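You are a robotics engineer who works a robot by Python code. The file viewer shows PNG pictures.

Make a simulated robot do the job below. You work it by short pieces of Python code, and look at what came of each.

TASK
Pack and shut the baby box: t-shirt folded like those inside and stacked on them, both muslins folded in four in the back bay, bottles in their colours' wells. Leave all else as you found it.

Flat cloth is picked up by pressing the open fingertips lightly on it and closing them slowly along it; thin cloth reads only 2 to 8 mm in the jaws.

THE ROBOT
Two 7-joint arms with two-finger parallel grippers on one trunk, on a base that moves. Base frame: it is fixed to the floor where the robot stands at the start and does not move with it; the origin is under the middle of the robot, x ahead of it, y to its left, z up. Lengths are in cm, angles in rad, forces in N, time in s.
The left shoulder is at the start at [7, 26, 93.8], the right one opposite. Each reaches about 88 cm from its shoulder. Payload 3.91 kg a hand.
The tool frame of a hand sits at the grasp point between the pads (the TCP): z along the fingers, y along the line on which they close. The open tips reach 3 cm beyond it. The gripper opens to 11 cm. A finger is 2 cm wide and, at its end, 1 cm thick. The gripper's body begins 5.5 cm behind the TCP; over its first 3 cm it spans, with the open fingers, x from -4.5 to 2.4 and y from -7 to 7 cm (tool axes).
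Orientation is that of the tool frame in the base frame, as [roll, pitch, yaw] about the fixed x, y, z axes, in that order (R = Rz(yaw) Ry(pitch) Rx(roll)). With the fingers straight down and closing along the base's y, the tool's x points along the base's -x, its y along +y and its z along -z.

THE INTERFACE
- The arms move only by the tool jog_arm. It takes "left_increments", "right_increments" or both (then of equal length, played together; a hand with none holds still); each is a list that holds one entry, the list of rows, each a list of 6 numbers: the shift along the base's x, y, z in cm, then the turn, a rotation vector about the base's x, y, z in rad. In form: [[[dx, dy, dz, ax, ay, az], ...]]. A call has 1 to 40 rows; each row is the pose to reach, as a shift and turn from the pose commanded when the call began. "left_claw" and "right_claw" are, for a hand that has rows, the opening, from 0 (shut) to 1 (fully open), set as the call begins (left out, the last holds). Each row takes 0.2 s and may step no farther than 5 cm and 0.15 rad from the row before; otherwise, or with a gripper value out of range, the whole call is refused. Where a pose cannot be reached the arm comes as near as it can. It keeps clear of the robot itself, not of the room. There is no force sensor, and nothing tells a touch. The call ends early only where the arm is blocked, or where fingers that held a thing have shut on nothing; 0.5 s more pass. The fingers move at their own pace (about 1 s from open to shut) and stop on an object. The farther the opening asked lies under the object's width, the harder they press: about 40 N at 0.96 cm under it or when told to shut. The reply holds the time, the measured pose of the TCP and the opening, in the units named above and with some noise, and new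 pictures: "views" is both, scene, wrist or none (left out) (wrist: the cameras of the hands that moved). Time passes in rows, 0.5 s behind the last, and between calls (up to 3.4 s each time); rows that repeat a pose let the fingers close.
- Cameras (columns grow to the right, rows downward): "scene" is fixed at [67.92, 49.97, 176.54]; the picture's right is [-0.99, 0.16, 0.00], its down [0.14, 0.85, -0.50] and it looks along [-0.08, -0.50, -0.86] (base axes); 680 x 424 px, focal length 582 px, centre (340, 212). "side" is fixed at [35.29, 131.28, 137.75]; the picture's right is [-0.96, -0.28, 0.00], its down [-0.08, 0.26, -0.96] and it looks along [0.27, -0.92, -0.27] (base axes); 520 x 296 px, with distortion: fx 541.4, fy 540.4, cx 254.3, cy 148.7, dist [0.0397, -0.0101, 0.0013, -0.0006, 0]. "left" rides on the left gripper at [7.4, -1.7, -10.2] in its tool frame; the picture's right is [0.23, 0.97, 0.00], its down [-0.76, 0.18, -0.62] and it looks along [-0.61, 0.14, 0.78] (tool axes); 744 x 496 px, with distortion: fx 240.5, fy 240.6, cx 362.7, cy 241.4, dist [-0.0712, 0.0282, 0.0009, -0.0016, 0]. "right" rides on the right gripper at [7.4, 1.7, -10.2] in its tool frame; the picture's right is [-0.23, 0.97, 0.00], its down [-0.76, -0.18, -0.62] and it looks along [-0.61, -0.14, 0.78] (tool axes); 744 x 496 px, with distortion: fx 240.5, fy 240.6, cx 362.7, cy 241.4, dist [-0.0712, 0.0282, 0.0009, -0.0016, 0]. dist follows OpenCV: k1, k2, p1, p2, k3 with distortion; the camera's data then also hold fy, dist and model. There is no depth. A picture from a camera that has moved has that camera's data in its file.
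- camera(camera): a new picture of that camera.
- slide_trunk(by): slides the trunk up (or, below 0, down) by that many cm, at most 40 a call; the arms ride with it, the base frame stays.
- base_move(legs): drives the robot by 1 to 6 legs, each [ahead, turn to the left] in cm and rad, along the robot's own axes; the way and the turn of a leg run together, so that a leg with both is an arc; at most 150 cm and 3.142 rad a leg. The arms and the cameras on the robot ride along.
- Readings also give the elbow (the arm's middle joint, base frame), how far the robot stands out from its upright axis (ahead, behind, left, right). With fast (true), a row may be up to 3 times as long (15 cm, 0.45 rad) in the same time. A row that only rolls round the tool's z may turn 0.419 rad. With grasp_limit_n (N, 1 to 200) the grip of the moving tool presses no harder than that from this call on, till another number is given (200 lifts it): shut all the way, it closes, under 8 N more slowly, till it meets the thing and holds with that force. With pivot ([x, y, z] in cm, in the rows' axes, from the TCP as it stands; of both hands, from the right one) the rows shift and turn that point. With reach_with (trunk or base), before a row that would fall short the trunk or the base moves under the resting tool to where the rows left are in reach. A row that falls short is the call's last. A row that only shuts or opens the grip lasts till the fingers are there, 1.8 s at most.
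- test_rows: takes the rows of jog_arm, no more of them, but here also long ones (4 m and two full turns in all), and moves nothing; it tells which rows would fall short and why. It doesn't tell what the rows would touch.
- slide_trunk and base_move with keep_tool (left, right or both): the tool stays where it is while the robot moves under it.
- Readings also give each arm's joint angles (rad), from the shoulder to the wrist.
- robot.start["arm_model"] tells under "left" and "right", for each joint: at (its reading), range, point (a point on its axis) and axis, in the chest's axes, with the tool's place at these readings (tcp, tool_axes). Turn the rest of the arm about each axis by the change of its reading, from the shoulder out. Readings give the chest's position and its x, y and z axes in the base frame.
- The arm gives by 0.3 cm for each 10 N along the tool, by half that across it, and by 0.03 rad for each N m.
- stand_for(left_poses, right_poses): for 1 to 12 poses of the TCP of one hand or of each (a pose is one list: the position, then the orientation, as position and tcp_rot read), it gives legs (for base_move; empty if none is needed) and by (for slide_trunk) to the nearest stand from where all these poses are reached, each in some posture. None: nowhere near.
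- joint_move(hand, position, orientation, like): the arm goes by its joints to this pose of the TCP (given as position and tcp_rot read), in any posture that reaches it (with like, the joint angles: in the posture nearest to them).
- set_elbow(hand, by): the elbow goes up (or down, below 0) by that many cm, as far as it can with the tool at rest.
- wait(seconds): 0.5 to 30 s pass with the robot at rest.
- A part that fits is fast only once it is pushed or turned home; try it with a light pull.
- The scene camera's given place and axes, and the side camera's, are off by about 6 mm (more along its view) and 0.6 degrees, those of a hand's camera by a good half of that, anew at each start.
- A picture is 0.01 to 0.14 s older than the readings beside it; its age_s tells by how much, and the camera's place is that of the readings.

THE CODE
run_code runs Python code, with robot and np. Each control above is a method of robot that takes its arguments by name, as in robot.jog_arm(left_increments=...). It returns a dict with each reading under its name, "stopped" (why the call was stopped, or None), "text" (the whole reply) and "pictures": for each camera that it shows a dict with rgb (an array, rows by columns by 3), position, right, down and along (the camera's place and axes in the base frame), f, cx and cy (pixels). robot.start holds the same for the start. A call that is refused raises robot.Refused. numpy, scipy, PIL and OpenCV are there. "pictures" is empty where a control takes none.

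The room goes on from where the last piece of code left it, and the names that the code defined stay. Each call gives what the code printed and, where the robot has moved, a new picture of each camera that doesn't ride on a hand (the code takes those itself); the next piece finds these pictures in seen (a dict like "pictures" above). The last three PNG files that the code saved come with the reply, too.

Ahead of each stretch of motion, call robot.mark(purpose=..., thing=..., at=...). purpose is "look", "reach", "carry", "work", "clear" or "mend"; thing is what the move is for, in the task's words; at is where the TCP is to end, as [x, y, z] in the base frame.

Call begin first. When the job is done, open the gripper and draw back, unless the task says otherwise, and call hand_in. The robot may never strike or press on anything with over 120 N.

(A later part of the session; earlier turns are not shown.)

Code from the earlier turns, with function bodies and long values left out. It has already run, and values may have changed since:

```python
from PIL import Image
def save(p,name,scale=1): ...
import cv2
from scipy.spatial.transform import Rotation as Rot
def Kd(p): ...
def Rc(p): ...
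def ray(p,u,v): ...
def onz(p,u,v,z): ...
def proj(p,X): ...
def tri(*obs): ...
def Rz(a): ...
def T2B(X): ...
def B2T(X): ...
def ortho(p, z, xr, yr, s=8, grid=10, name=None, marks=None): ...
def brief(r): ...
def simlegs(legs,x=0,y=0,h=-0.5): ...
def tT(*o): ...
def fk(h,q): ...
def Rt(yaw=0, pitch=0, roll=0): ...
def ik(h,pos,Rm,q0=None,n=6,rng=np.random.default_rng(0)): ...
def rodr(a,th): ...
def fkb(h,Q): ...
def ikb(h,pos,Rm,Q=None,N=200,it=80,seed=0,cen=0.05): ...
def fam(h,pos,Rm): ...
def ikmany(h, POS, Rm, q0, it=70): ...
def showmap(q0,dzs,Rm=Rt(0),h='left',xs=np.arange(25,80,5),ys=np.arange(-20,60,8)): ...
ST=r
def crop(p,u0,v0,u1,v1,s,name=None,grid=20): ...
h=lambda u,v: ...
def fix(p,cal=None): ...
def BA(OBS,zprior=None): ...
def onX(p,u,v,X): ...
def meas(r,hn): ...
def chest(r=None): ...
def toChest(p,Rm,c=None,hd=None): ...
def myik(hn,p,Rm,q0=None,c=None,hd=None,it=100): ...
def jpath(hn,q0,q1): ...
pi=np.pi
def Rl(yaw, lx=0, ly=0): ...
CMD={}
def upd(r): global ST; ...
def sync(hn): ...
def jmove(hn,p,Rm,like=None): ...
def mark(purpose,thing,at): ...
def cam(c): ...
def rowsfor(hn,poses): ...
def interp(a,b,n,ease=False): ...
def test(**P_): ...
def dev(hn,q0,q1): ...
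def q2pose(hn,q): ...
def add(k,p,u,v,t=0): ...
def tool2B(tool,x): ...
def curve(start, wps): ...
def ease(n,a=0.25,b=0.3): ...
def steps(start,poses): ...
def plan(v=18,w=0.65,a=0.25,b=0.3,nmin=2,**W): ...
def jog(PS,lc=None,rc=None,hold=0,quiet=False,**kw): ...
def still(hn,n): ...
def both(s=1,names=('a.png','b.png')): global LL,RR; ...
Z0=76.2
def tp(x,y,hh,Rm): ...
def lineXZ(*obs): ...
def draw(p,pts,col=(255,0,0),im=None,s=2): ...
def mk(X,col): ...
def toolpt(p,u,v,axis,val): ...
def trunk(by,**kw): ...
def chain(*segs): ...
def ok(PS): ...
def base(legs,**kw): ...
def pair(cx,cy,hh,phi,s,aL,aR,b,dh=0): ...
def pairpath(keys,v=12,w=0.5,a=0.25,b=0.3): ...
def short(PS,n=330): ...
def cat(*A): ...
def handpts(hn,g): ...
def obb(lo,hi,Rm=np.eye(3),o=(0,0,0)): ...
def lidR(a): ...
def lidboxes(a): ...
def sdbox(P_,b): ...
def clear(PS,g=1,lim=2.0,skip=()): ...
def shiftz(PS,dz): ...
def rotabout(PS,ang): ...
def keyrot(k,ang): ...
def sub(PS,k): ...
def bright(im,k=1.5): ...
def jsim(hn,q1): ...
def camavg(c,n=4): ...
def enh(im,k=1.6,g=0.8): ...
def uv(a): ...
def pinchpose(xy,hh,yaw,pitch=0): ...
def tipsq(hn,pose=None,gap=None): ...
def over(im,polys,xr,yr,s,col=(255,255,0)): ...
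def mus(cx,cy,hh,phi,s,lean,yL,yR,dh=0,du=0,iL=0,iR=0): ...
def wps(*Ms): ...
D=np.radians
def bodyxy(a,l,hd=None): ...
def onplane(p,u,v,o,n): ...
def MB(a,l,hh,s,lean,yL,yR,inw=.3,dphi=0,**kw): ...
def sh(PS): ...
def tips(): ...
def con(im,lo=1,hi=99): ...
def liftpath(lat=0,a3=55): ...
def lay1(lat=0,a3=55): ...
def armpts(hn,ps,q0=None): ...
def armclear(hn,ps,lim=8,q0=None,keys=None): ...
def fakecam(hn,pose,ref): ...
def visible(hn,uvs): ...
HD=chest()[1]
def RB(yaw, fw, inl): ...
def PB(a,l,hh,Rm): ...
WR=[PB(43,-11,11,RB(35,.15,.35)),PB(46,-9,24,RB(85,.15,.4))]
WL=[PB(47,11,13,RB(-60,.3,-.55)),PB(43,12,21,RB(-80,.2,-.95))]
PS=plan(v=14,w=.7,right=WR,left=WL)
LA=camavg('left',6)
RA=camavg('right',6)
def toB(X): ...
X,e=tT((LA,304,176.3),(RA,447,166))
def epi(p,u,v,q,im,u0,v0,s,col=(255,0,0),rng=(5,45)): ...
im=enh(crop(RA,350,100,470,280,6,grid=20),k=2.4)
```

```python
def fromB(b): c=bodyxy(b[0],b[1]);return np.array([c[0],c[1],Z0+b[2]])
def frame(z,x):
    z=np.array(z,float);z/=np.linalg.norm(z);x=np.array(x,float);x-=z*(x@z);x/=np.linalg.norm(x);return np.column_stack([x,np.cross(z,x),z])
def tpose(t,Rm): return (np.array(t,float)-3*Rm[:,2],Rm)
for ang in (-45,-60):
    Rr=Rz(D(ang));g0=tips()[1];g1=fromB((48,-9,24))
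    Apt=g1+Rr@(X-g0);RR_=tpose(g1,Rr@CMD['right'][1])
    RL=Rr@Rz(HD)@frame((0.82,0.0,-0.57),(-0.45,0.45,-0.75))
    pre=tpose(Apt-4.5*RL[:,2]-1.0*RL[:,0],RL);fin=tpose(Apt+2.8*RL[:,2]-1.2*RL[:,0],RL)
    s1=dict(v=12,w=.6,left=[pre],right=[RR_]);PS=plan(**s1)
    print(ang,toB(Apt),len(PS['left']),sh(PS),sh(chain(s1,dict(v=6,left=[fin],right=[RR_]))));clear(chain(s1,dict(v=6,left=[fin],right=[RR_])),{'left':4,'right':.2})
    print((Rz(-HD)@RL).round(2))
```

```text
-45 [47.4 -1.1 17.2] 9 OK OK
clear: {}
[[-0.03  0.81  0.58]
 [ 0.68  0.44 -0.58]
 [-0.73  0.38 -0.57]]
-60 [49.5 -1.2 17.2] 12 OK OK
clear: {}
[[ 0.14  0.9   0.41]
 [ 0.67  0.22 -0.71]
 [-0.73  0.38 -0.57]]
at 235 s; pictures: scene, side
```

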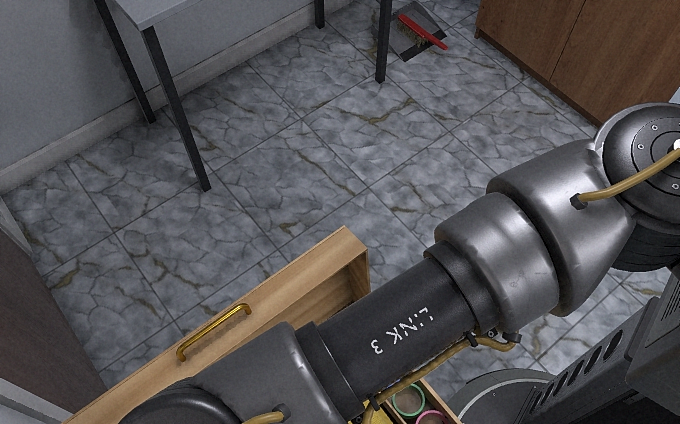

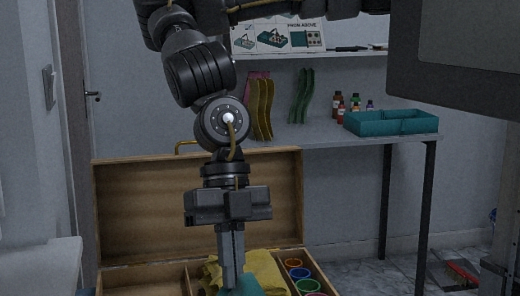

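```python
Rr=Rz(D(-45));g0=tips()[1];g1=fromB((48,-9,24))
Apt=g1+Rr@(X-g0);RR_=tpose(g1,Rr@CMD['right'][1])
RL=Rr@Rz(HD)@frame((0.82,0.0,-0.57),(-0.45,0.45,-0.75))
pre=tpose(Apt-4.5*RL[:,2]-1.0*RL[:,0],RL)
PS=plan(v=10,w=.5,left=[pre],right=[RR_]);ok(PS)
mark('mend','teal muslin: take an upper corner with the left hand',pre[0])
r=jog(PS,lc=4.0)
LA=camavg('left',6);RA=camavg('right',6)
im=enh(crop(LA,200,20,520,300,4,grid=20),k=2.0)
a_=proj(LA,T2B(Apt))[0];cv2.circle(im,(int((a_[0]-200)*4),int((a_[1]-20)*4)),4,(255,0,0),-1);Image.fromarray(im).save('a.png')
im=enh(crop(RA,300,60,560,290,4,grid=20),k=2.2)
a_=proj(RA,T2B(Apt))[0];cv2.circle(im,(int((a_[0]-300)*4),int((a_[1]-60)*4)),4,(255,0,0),-1);Image.fromarray(im).save('b.png')
```

```text
every row is in reach
left at [76.95 45.42 98.36] err [-0.04  0.05 -0.05] [ 0.001  0.001 -0.005] gap 3.97 q [ 0.08  0.34 -0.7   2.05 -0.37 -0.85  0.03]
right at [ 84.22  34.93 102.95] err [0.01 0.01 0.02] [-0.001 -0.003 -0.002] gap 0.19 q [ 1.45  0.35 -1.89  2.05 -1.13 -0.67  2.44]
chest z 139.85 t 237.4
at 239 s; pictures: scene, side, a.png, b.png
```

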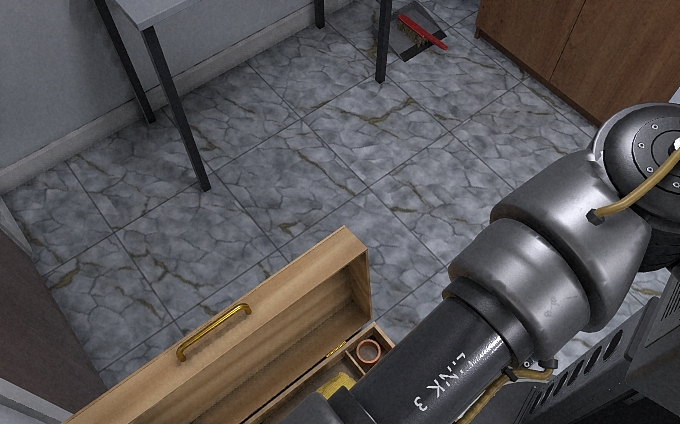

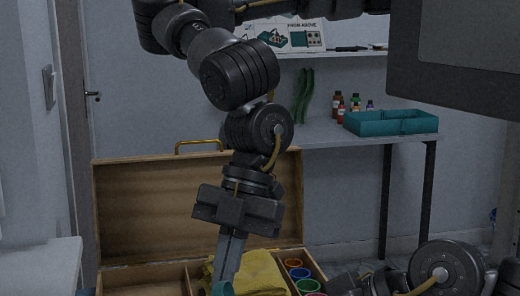

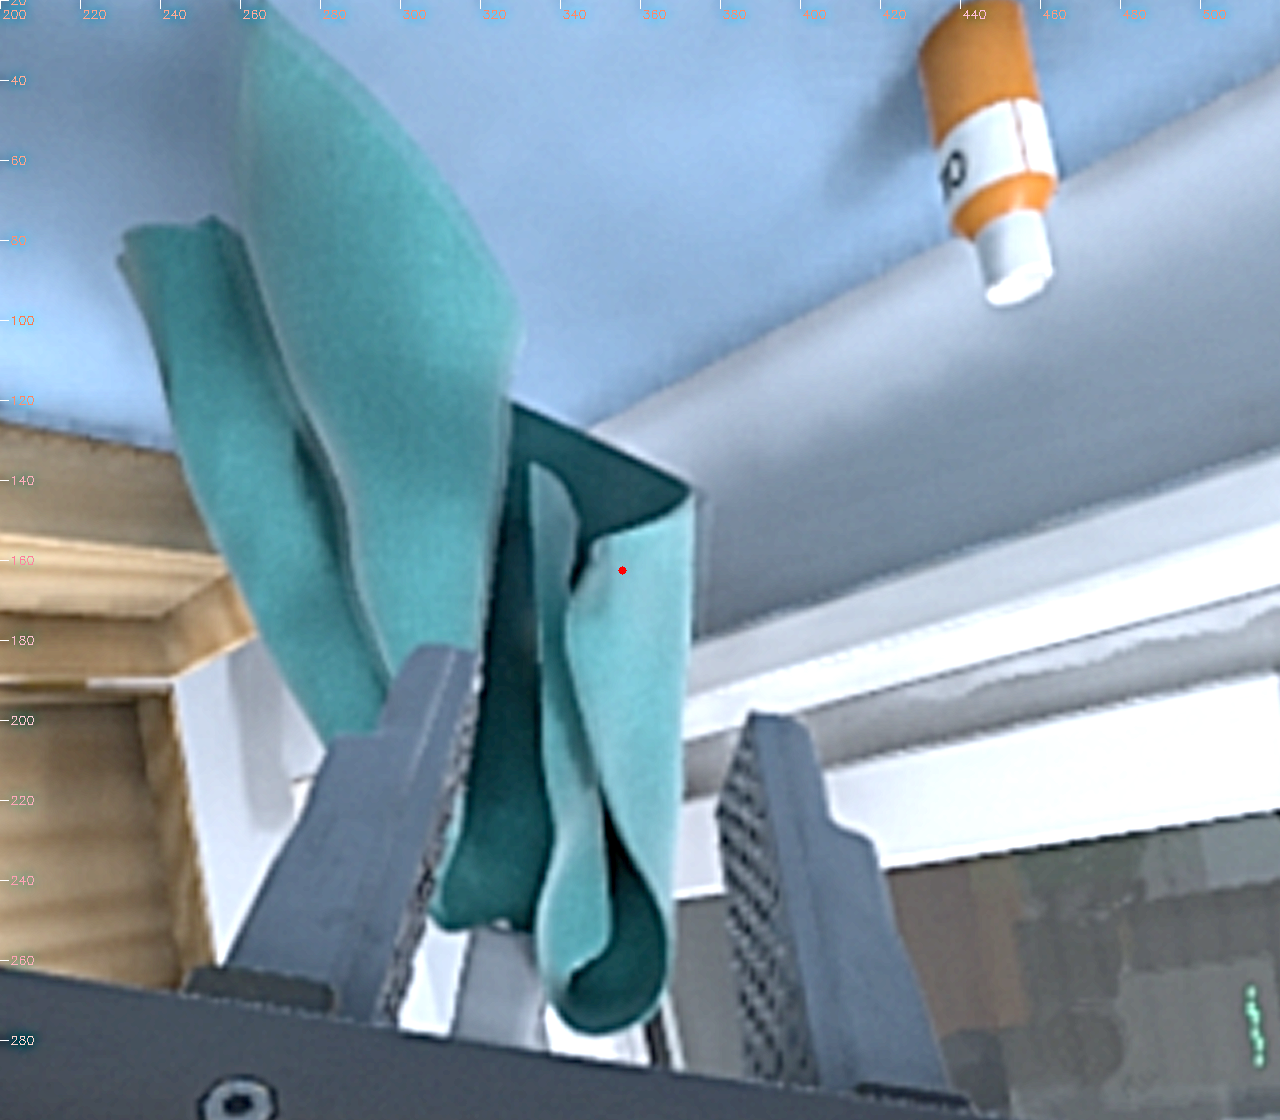

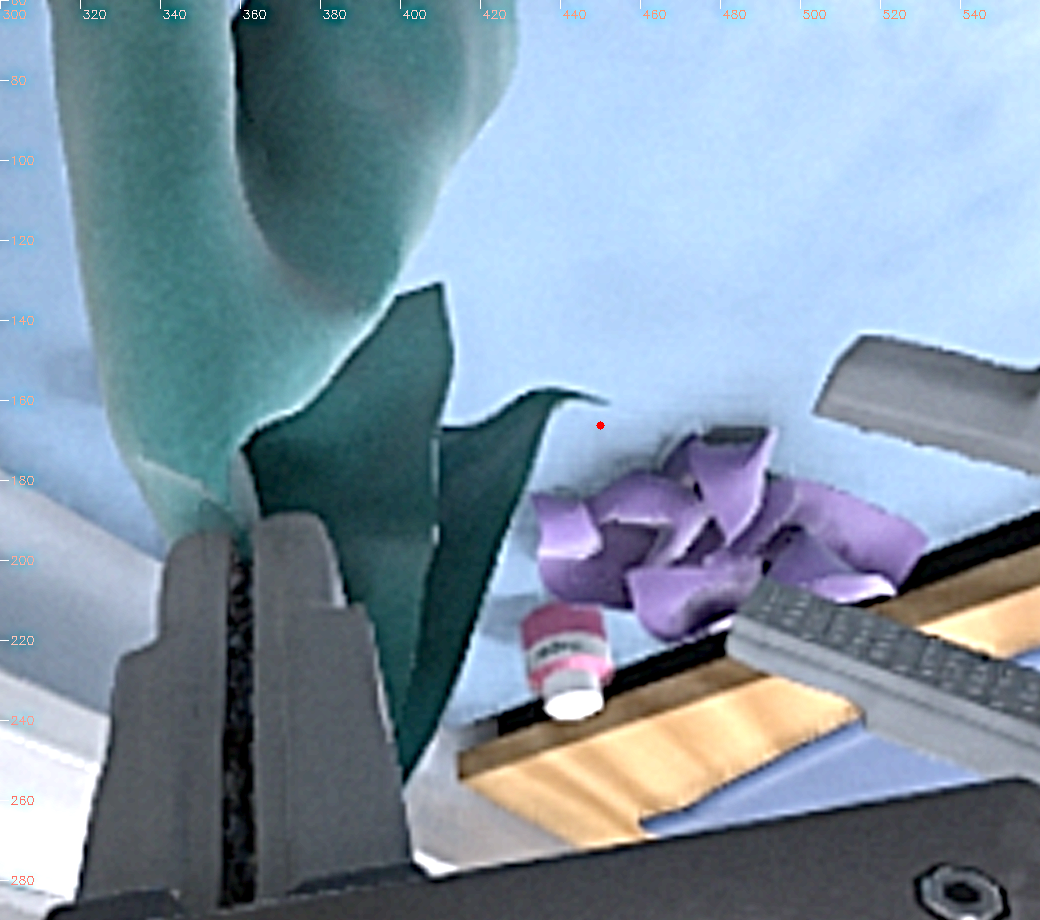

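```python
pL,RL_=meas(ST,'left')
def intool(X,hn='left'):
    p,Rm=meas(ST,hn);return (Rm.T@(np.array(X)-p)).round(2)
for nm,ul,ur in (('A',(348,156),(452,161)),('A2',(350,155),(452,161)),('Acurl',(343,172),(438,161)),('E',(333,136),(410,131)),('Emid',(335,180),(410,180)),('Amid',(349,212),(426,195)),('side',(372,143),(411,167))):
    X_,e=tT((LA,*ul),(RA,*ur));print(nm,X_,toB(X_),intool(X_),e)
im=enh(crop(LA,310,110,390,280,7,grid=20),k=2.0)
for (u,v),col in zip(((452,161),(438,161),(426,195),(414,228),(410,131),(413,150),(410,180)),((255,0,0),(0,0,255),(255,255,0),(255,0,255),(0,0,0),(255,128,0),(255,255,255))):
    o,w=ray(RA,u,v);w=w/np.linalg.norm(w)
    for t in np.arange(10,35,.25):
        a=proj(LA,o+w*t)[0];cv2.circle(im,(int((a[0]-310)*7),int((a[1]-110)*7)),1 if t%1 else 2,col,-1)
Image.fromarray(im).save('a.png')
```

```text
A [81.8 43.  93. ] [47.  -1.1 16.8] [ 1.22 -0.47  7.51] [0.13, 0.13]
A2 [81.9 43.1 92.9] [47.1 -1.  16.7] [ 1.34 -0.37  7.6 ] [0.09, 0.09]
Acurl [82.5 41.6 93.6] [47.2 -2.6 17.4] [-0.28 -0.71  8.22] [0.05, 0.05]
E [84.  40.2 89.9] [48.3 -4.4 13.7] [ 1.17 -2.05 11.96] [0.05, 0.05]
Emid [84.2 40.1 94.4] [48.4 -4.6 18.2] [-2.22 -0.3   9.57] [1.01, 1.01]
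Amid [83.6 40.7 96.9] [48.  -3.8 20.7] [-3.52  0.65  7.48] [0.25, 0.25]
side [85.8 42.8 91.2] [50.7 -2.5 15. ] [ 1.48  1.32 11.52] [0.05, 0.05]
at 239 s; pictures: a.png
```

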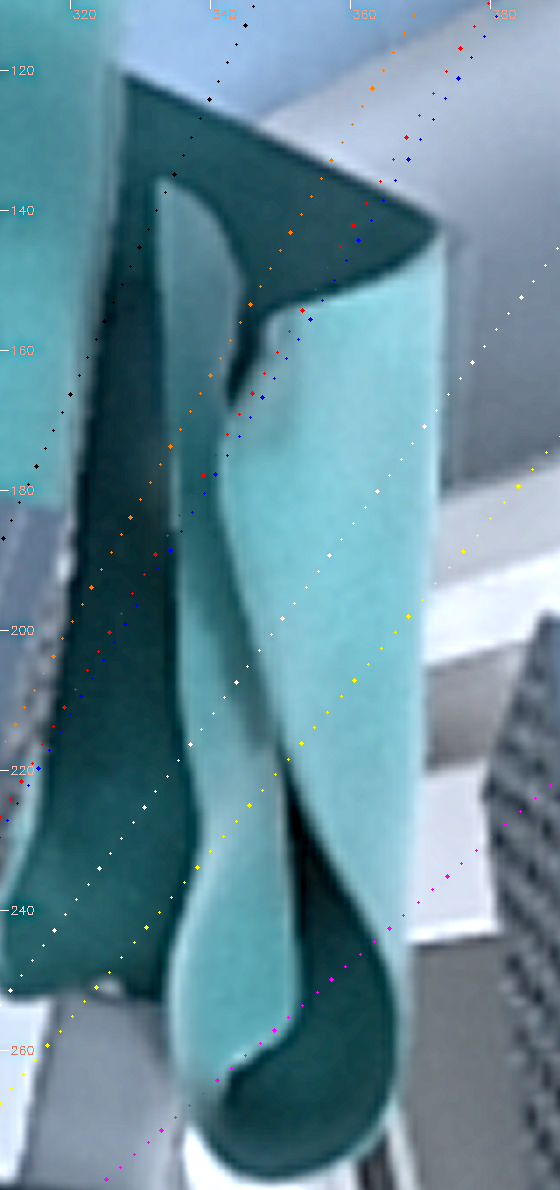

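```python
fin=(pL+RL_@np.array([0.1,0.15,7.3]),CMD['left'][1])
PS=plan(v=8,left=[fin]);ok(PS);clear({**PS,'right':[CMD['right']]*len(PS['left'])},{'left':4,'right':.2})
mark('mend','teal muslin: take an upper corner with the left hand',fin[0])
r=jog(PS,lc=3.6)
LA0=camavg('left',2);RA0=camavg('right',2)
Image.fromarray(np.hstack([enh(crop(LA0,280,110,440,290,4),k=2),enh(crop(RA0,370,90,530,270,4),k=2.2)])).save('a.png')
```

```text
every row is in reach
clear: {}
left at [82.32 42.84 94.14] err [ 0.01  0.07 -0.03] [-0.001 -0.    -0.005] gap 3.58 q [ 0.16  0.22 -0.74  1.78 -0.27 -0.74 -0.1 ]
chest z 139.85 t 240.3
at 240 s; pictures: scene, side, a.png
```

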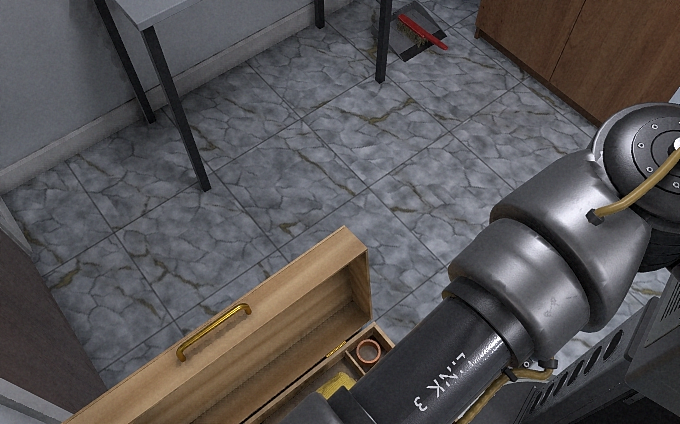

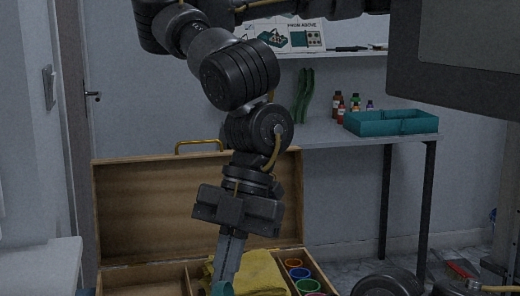

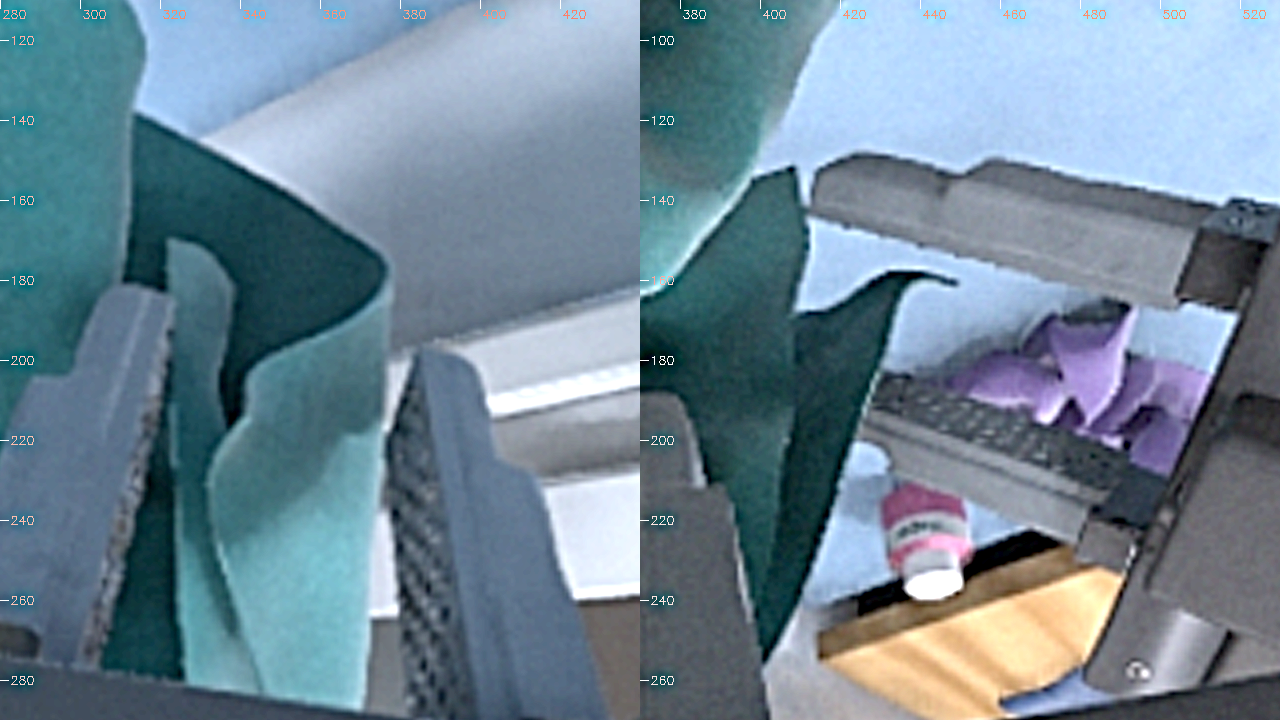

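```python
r=jog({'left':[CMD['left']]*2},lc=0,grasp_limit_n=20)
LA0=camavg('left',2);RA0=camavg('right',2)
Image.fromarray(np.hstack([enh(crop(LA0,280,110,440,290,4),k=2),enh(crop(RA0,370,90,530,270,4),k=2.2)])).save('a.png')
tl,tr=tips();print(toB(tl),toB(tr),np.linalg.norm(tl-tr))
```

```text
left at [82.28 42.79 94.17] err [-0.03  0.03 -0.  ] [-0.002  0.     0.004] gap 0.19 q [ 0.15  0.21 -0.74  1.78 -0.26 -0.74 -0.11]
chest z 139.85 t 242.8
[49.1 -3.2 16.3] [48. -9. 24.] 9.724333996332419
at 243 s; pictures: scene, side, a.png
```

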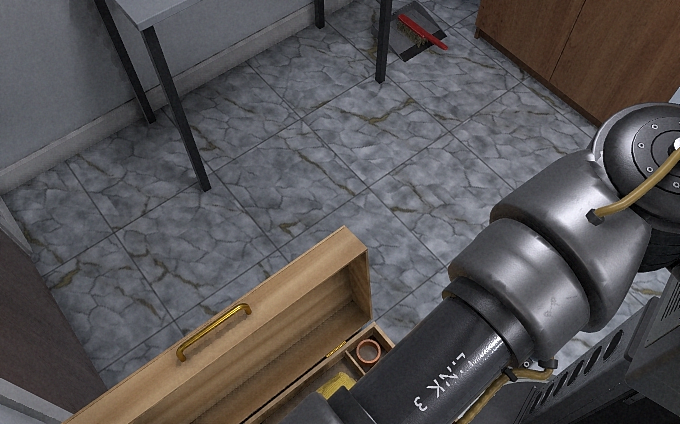

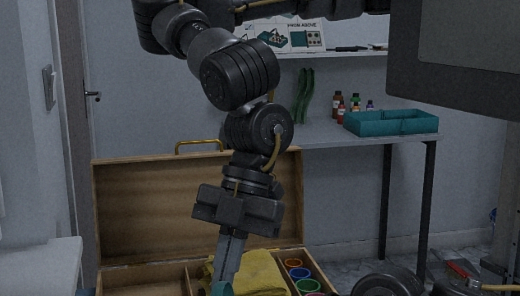

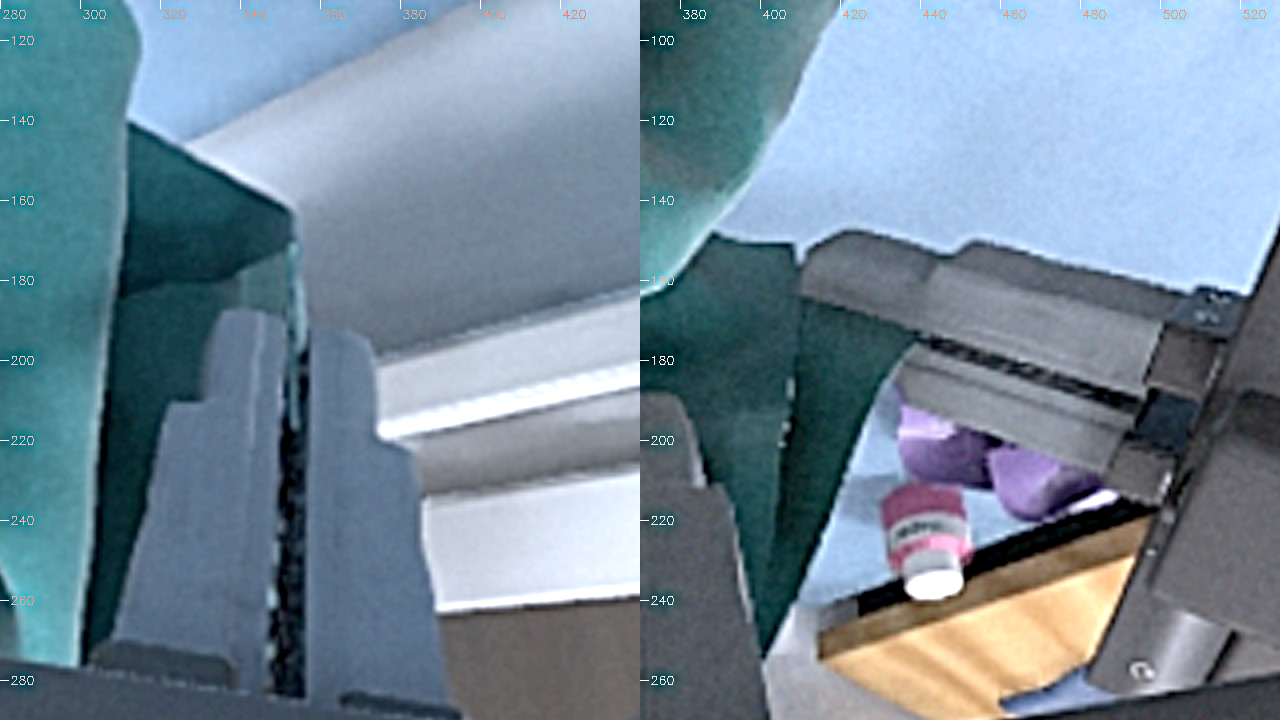

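```python
def two(a,l,hh,fw,yR=180,fwR=None,sp=9.3,iL=.5,iR=.45,da=0,dh=0):
    fwR=fw*.5 if fwR is None else fwR
    return dict(left=PB(a+da,l+sp,hh+dh,RB(-90,fw,-iL)),right=PB(a,l,hh,RB(yR,fwR,iR)))
K1=dict(left=PB(49.5,-1.5,19.5,RB(-75,.62,-.6)),right=PB(50.5,-10,24,RB(100,.25,.4)))
K2=two(54,-11,23.5,.6,165,da=-2)
K3=two(47,-10.5,17,.65,175,da=-2)
K4=two(41,-8,11.5,.7,180,da=-2)
K5=two(38,-2.5,6,.75,180,da=-2,fwR=.2)
K6=two(37,3,1.8,.8,180,da=-2,fwR=.1,dh=.5)
s1=dict(v=10,w=.8,**wps(K1,K2));s2=dict(v=12,w=.6,**wps(K3,K4,K5,K6))
PS=chain(s1);print(len(PS['left']),sh(PS));clear(PS,.2)
print([round(float(np.linalg.norm((a[0]+3*a[1][:,2])-(b[0]+3*b[1][:,2]))),1) for a,b in zip(PS['left'],PS['right'])])
PS=chain(s1,s2);print(len(PS['left']),sh(PS));clear(PS,.2)
```

```text
21 OK
clear: {}
[9.7, 9.7, 9.6, 9.6, 9.6, 9.6, 9.6, 9.7, 9.6, 9.6, 9.6, 9.6, 9.6, 9.6, 9.6, 9.5, 9.5, 9.5, 9.5, 9.5, 9.5]
41 OK
clear: {}
at 243 s; pictures: scene, side
```

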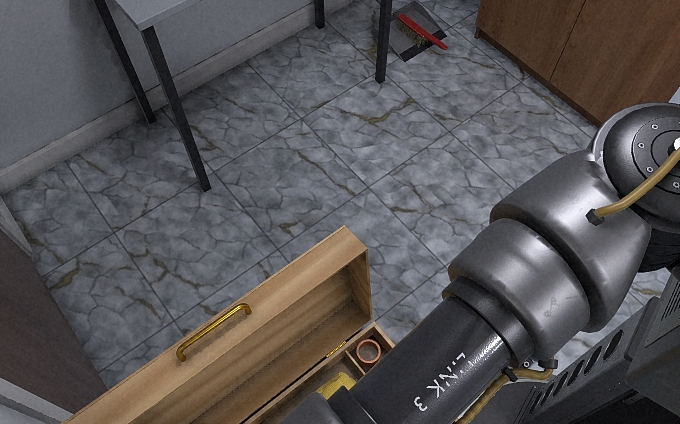

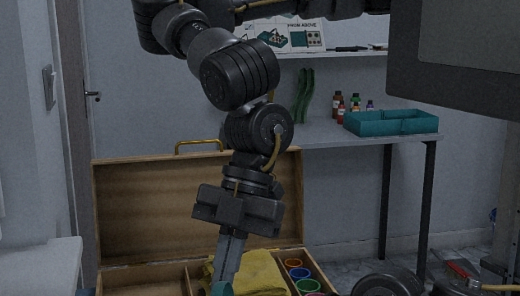

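```python
PS=chain(s1);ok(PS)
mark('mend','teal muslin: open the upper edge',K2['left'][0])
r=jog(PS,lc=0,rc=0,grasp_limit_n=20)
print(B2T(ST['right_elbow']))
LA=camavg('left',3);RA=camavg('right',3)
save(LA,'a.png',2);save(RA,'b.png',2)
```

```text
every row is in reach
left at [ 84.96  44.89 101.85] err [ 0.01  0.05 -0.02] [-0.003  0.005  0.001] gap 0.19 q [ 0.51  0.22 -0.72  1.86 -1.04 -1.03  0.26]
right at [ 91.12  34.18 102.27] err [ 0.04  0.04 -0.01] [-0.    -0.003  0.001] gap 0.19 q [ 1.52  0.55 -2.06  1.84 -0.54 -0.27 -0.25]
chest z 139.75 t 247.3
[ 88.03720091   0.33354985 136.5       ]
at 248 s; pictures: scene, side, a.png, b.png
```

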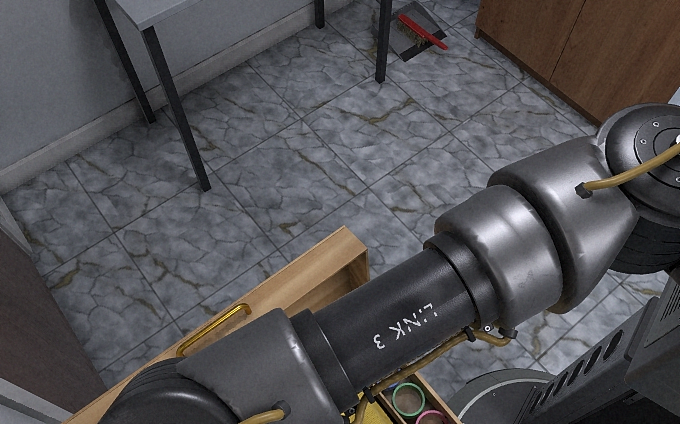

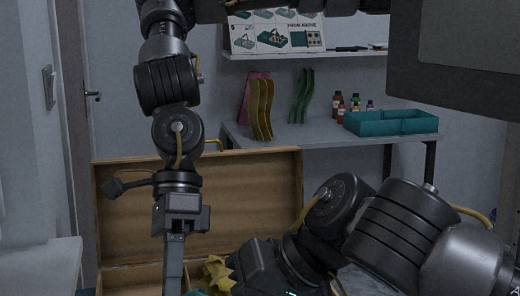

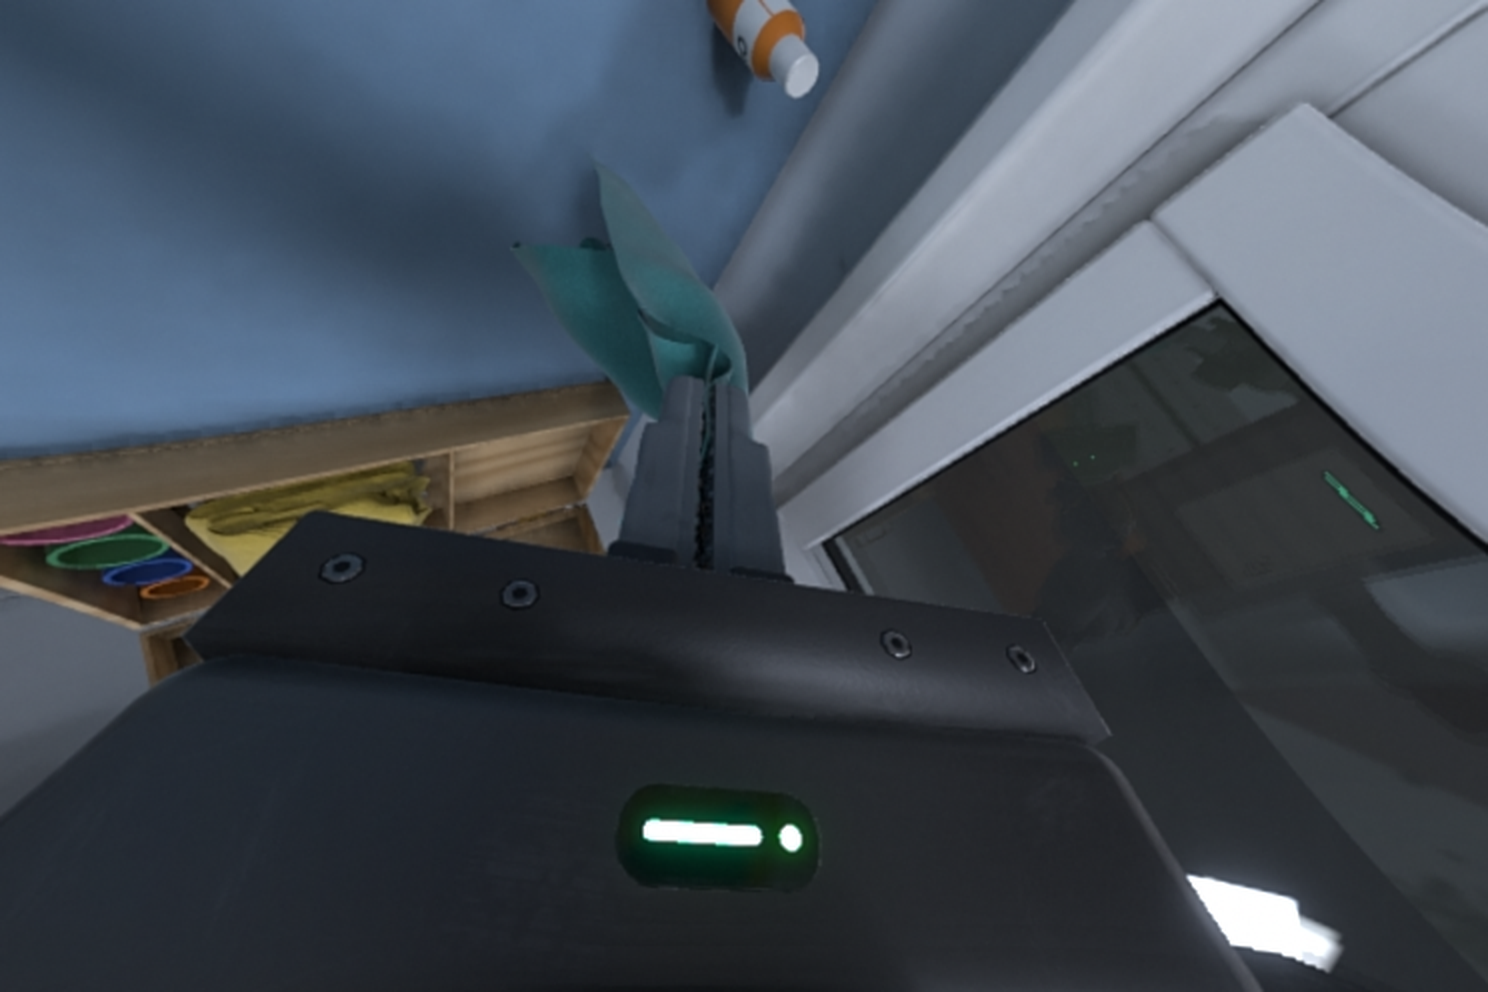

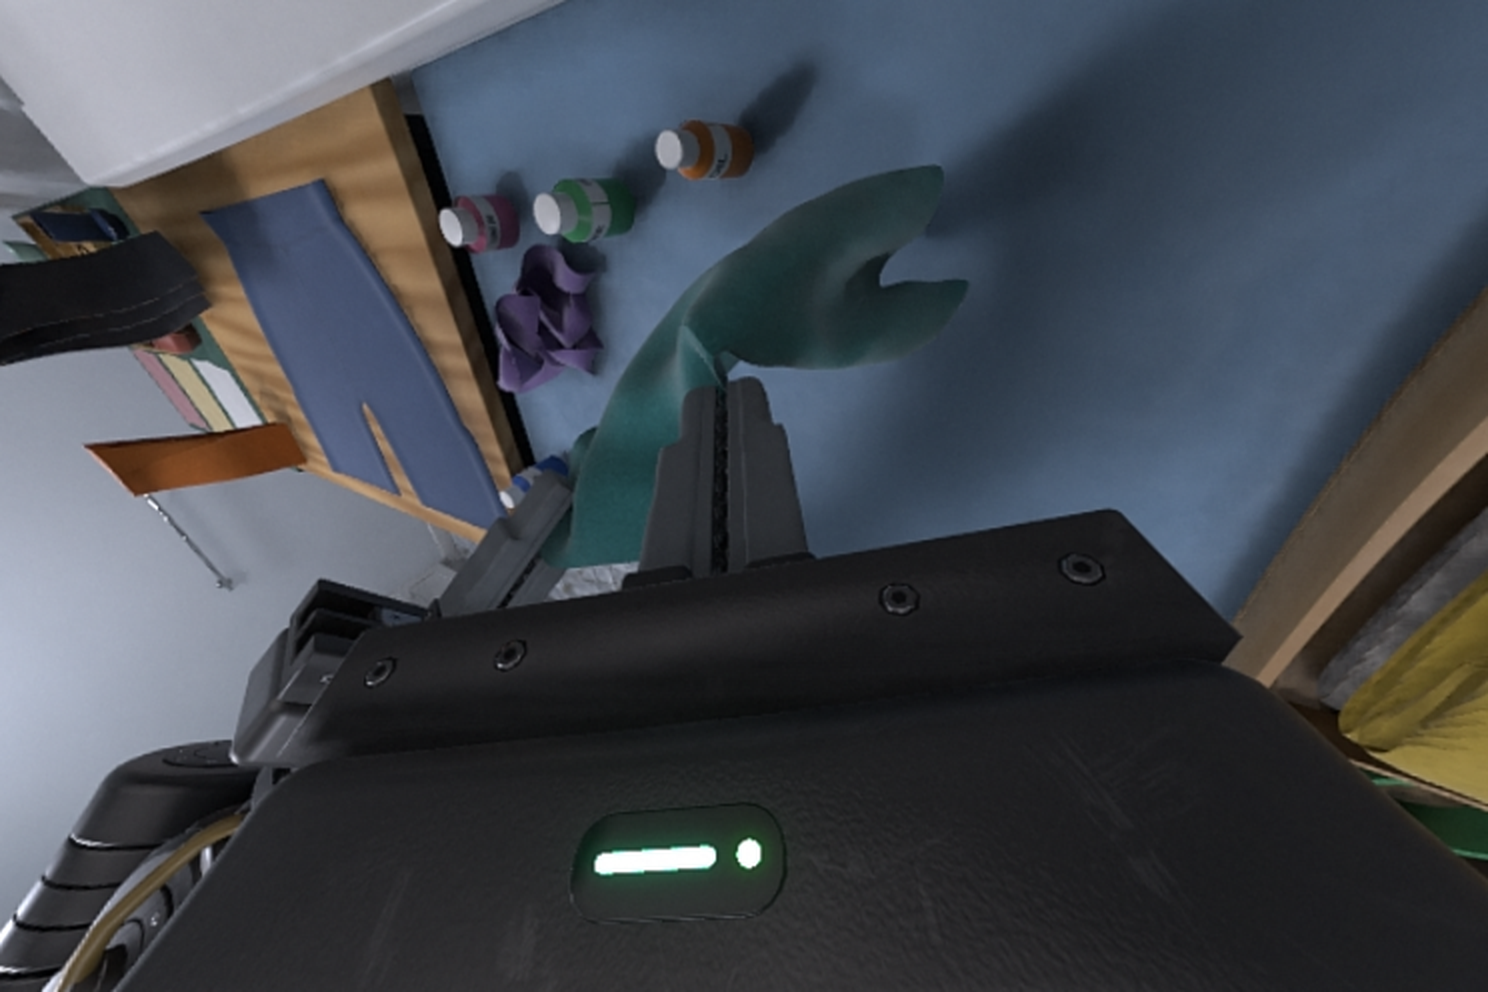

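```python
LA=camavg('left',10);RA=camavg('right',10)
Image.fromarray(enh(crop(LA,240,70,420,290,6,grid=20),k=2.3)).save('a.png')
Image.fromarray(enh(crop(RA,230,70,500,310,5,grid=20),k=2.4)).save('b.png')
```

```text
at 248 s; pictures: a.png, b.png
```

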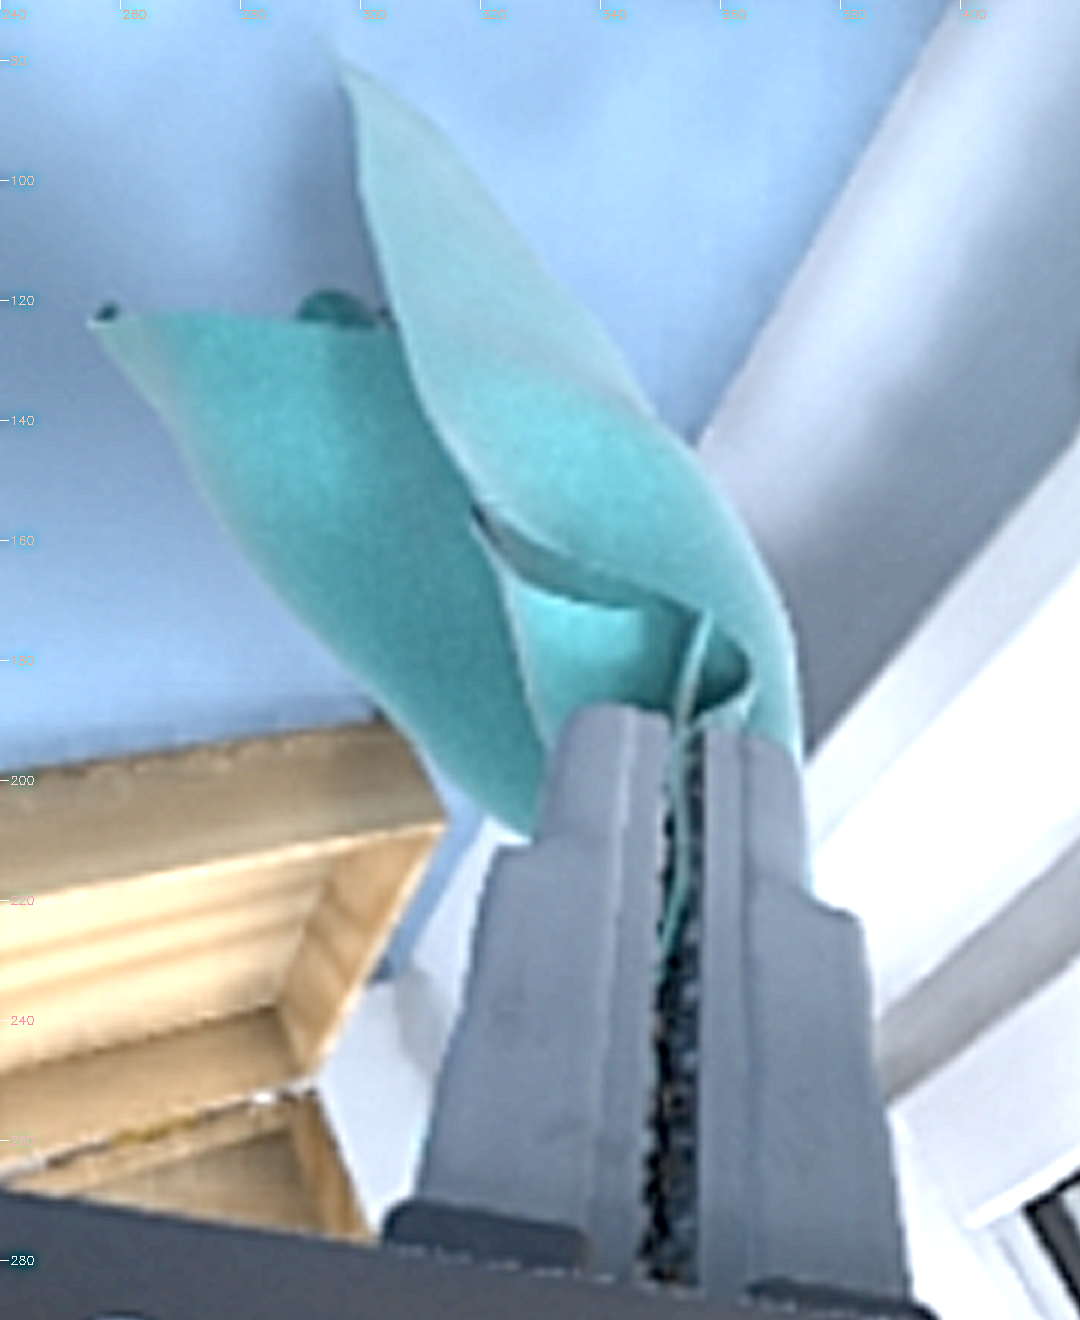

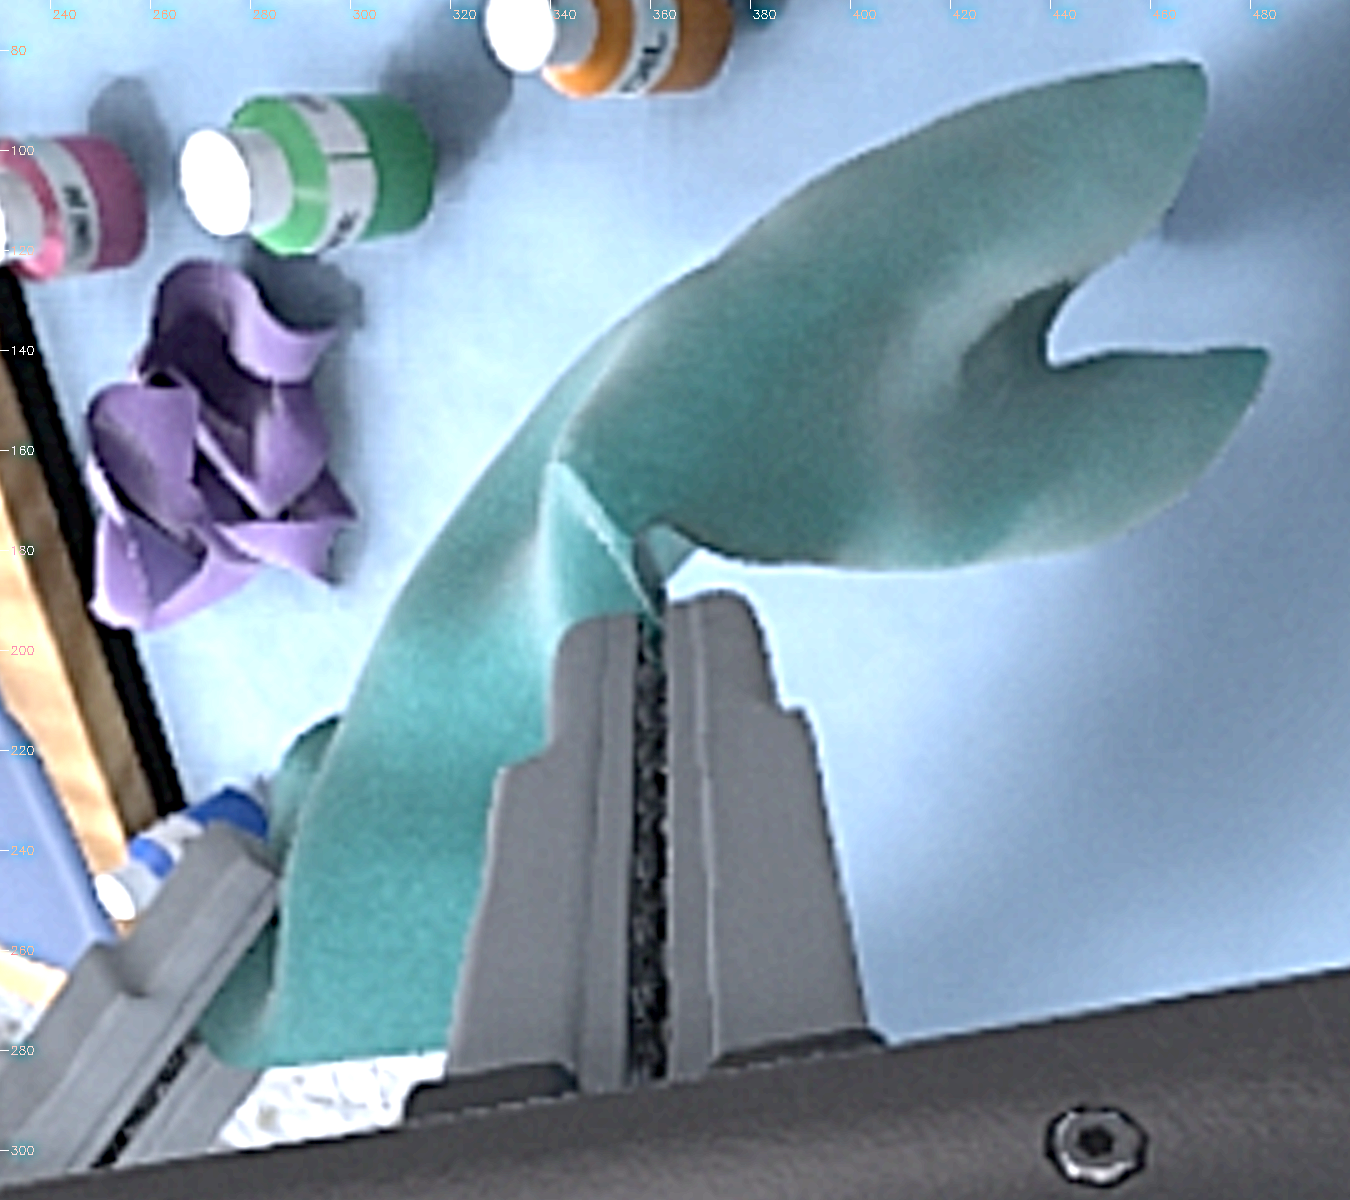

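```python
p,Rm=CMD['left'];tg=(p-2.0*Rm[:,2],Rm)
PS=plan(v=2.5,left=[tg]);ok(PS)
mark('mend','teal muslin: free the second flap from the left jaws',tg[0])
r=jog(PS,lc=0,grasp_limit_n=3)
LA=camavg('left',4);RA=camavg('right',4)
Image.fromarray(enh(crop(LA,240,70,420,290,5,grid=20),k=2.3)).save('a.png')
Image.fromarray(enh(crop(RA,230,70,500,310,4,grid=20),k=2.4)).save('b.png')
```

```text
every row is in reach
left at [ 83.71  45.49 103.27] err [-0.02  0.02 -0.05] [ 0.004 -0.001  0.001] gap 0.22 q [ 0.52  0.23 -0.7   1.93 -1.18 -1.05  0.4 ]
chest z 139.75 t 249.1
at 250 s; pictures: scene, side, a.png, b.png
```

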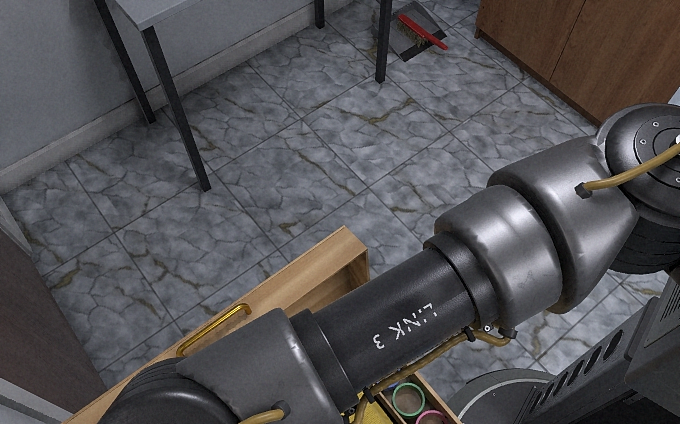

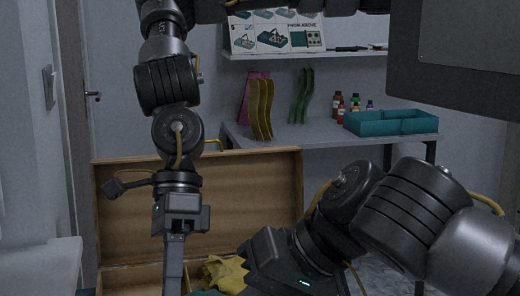

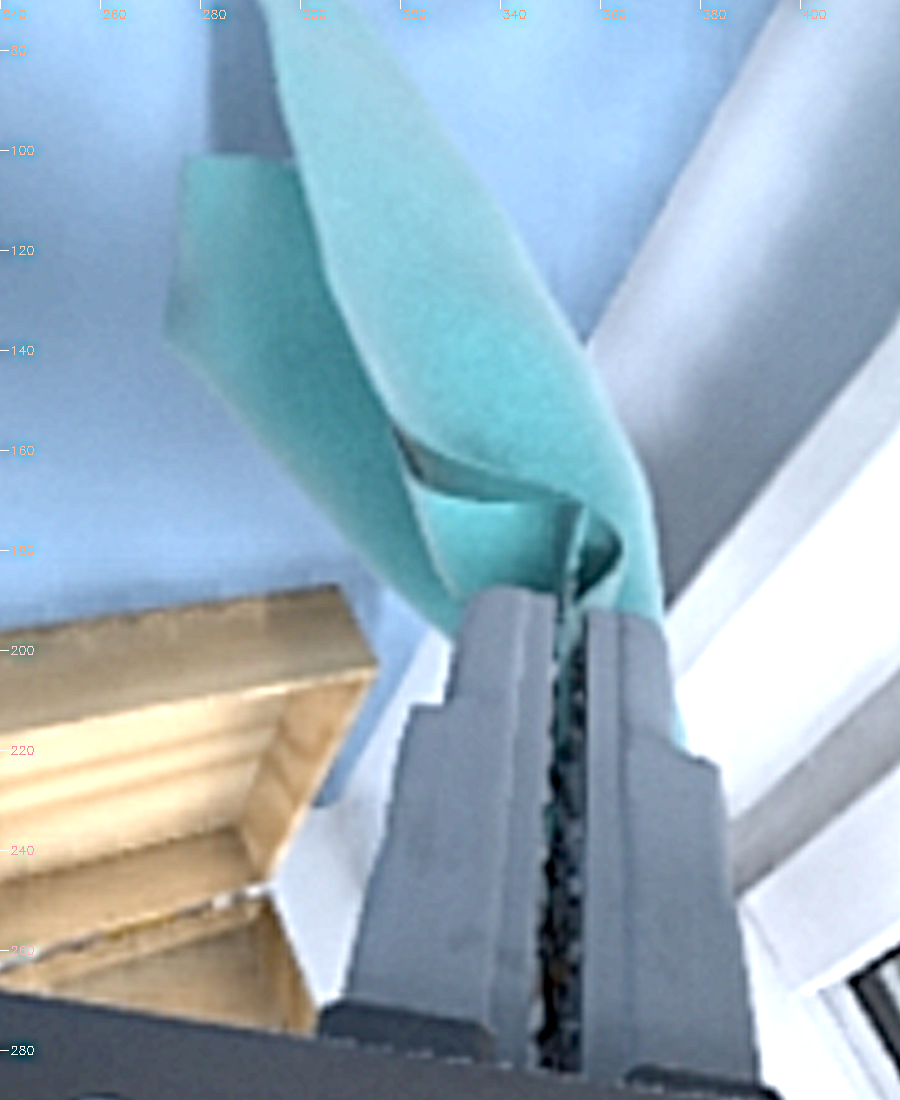

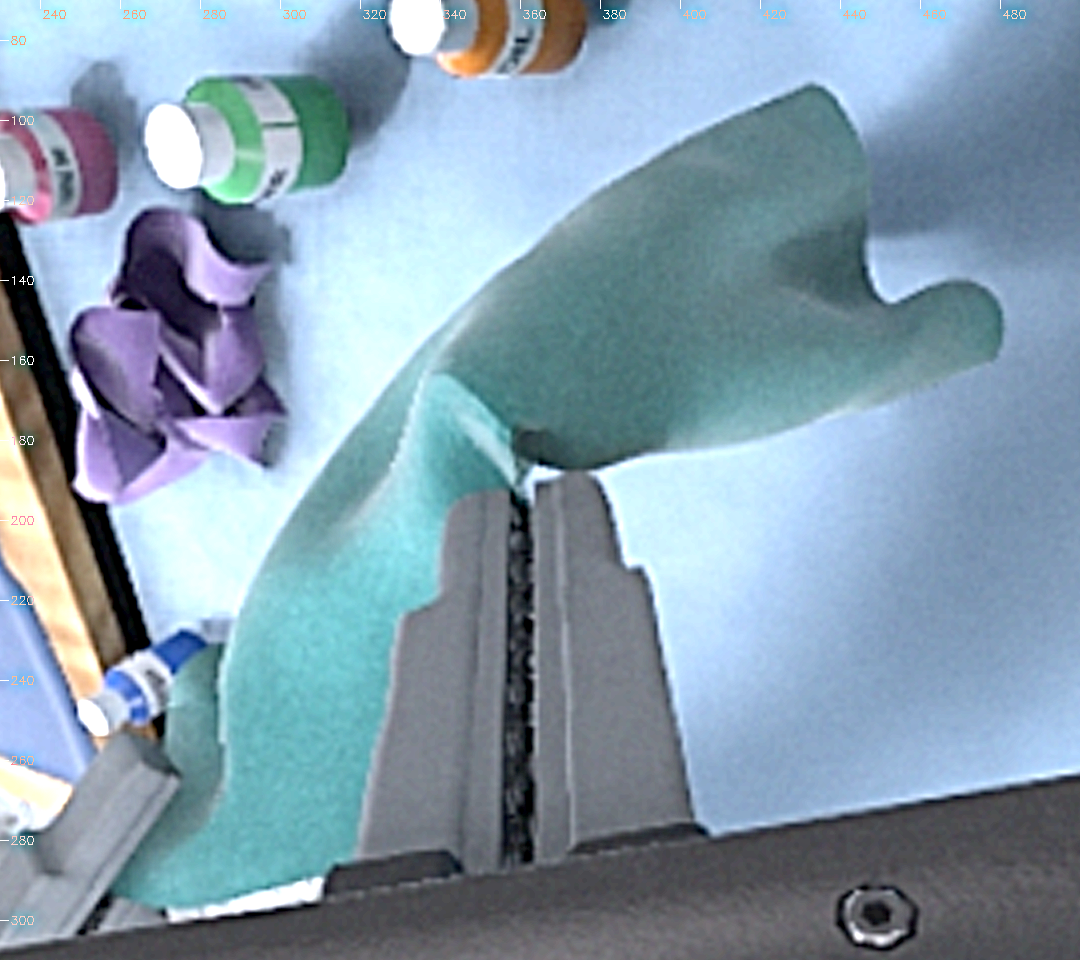

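```python
p,Rm=CMD['left'];tg=(p-2.0*Rm[:,2],Rm)
PS=plan(v=2.5,left=[tg]);ok(PS)
mark('mend','teal muslin: free the second flap from the left jaws',tg[0])
r=jog(PS,lc=0,grasp_limit_n=3)
tl,tr=tips();print(np.linalg.norm(tl-tr),ST['right_finger_gap'])
LA=camavg('left',4);RA=camavg('right',4)
Image.fromarray(enh(crop(LA,240,50,420,290,5,grid=20),k=2.3)).save('a.png')
Image.fromarray(enh(crop(RA,230,70,500,310,4,grid=20),k=2.4)).save('b.png')
```

```text
every row is in reach
left at [ 82.54  46.06 104.72] err [ 0.05 -0.03 -0.05] [ 0.002 -0.001  0.001] gap 0.19 q [ 0.62  0.3  -0.82  2.   -1.24 -1.01  0.62]
chest z 139.82 t 251.9
12.251023887243829 0.19
at 255 s; pictures: scene, side, a.png, b.png
```

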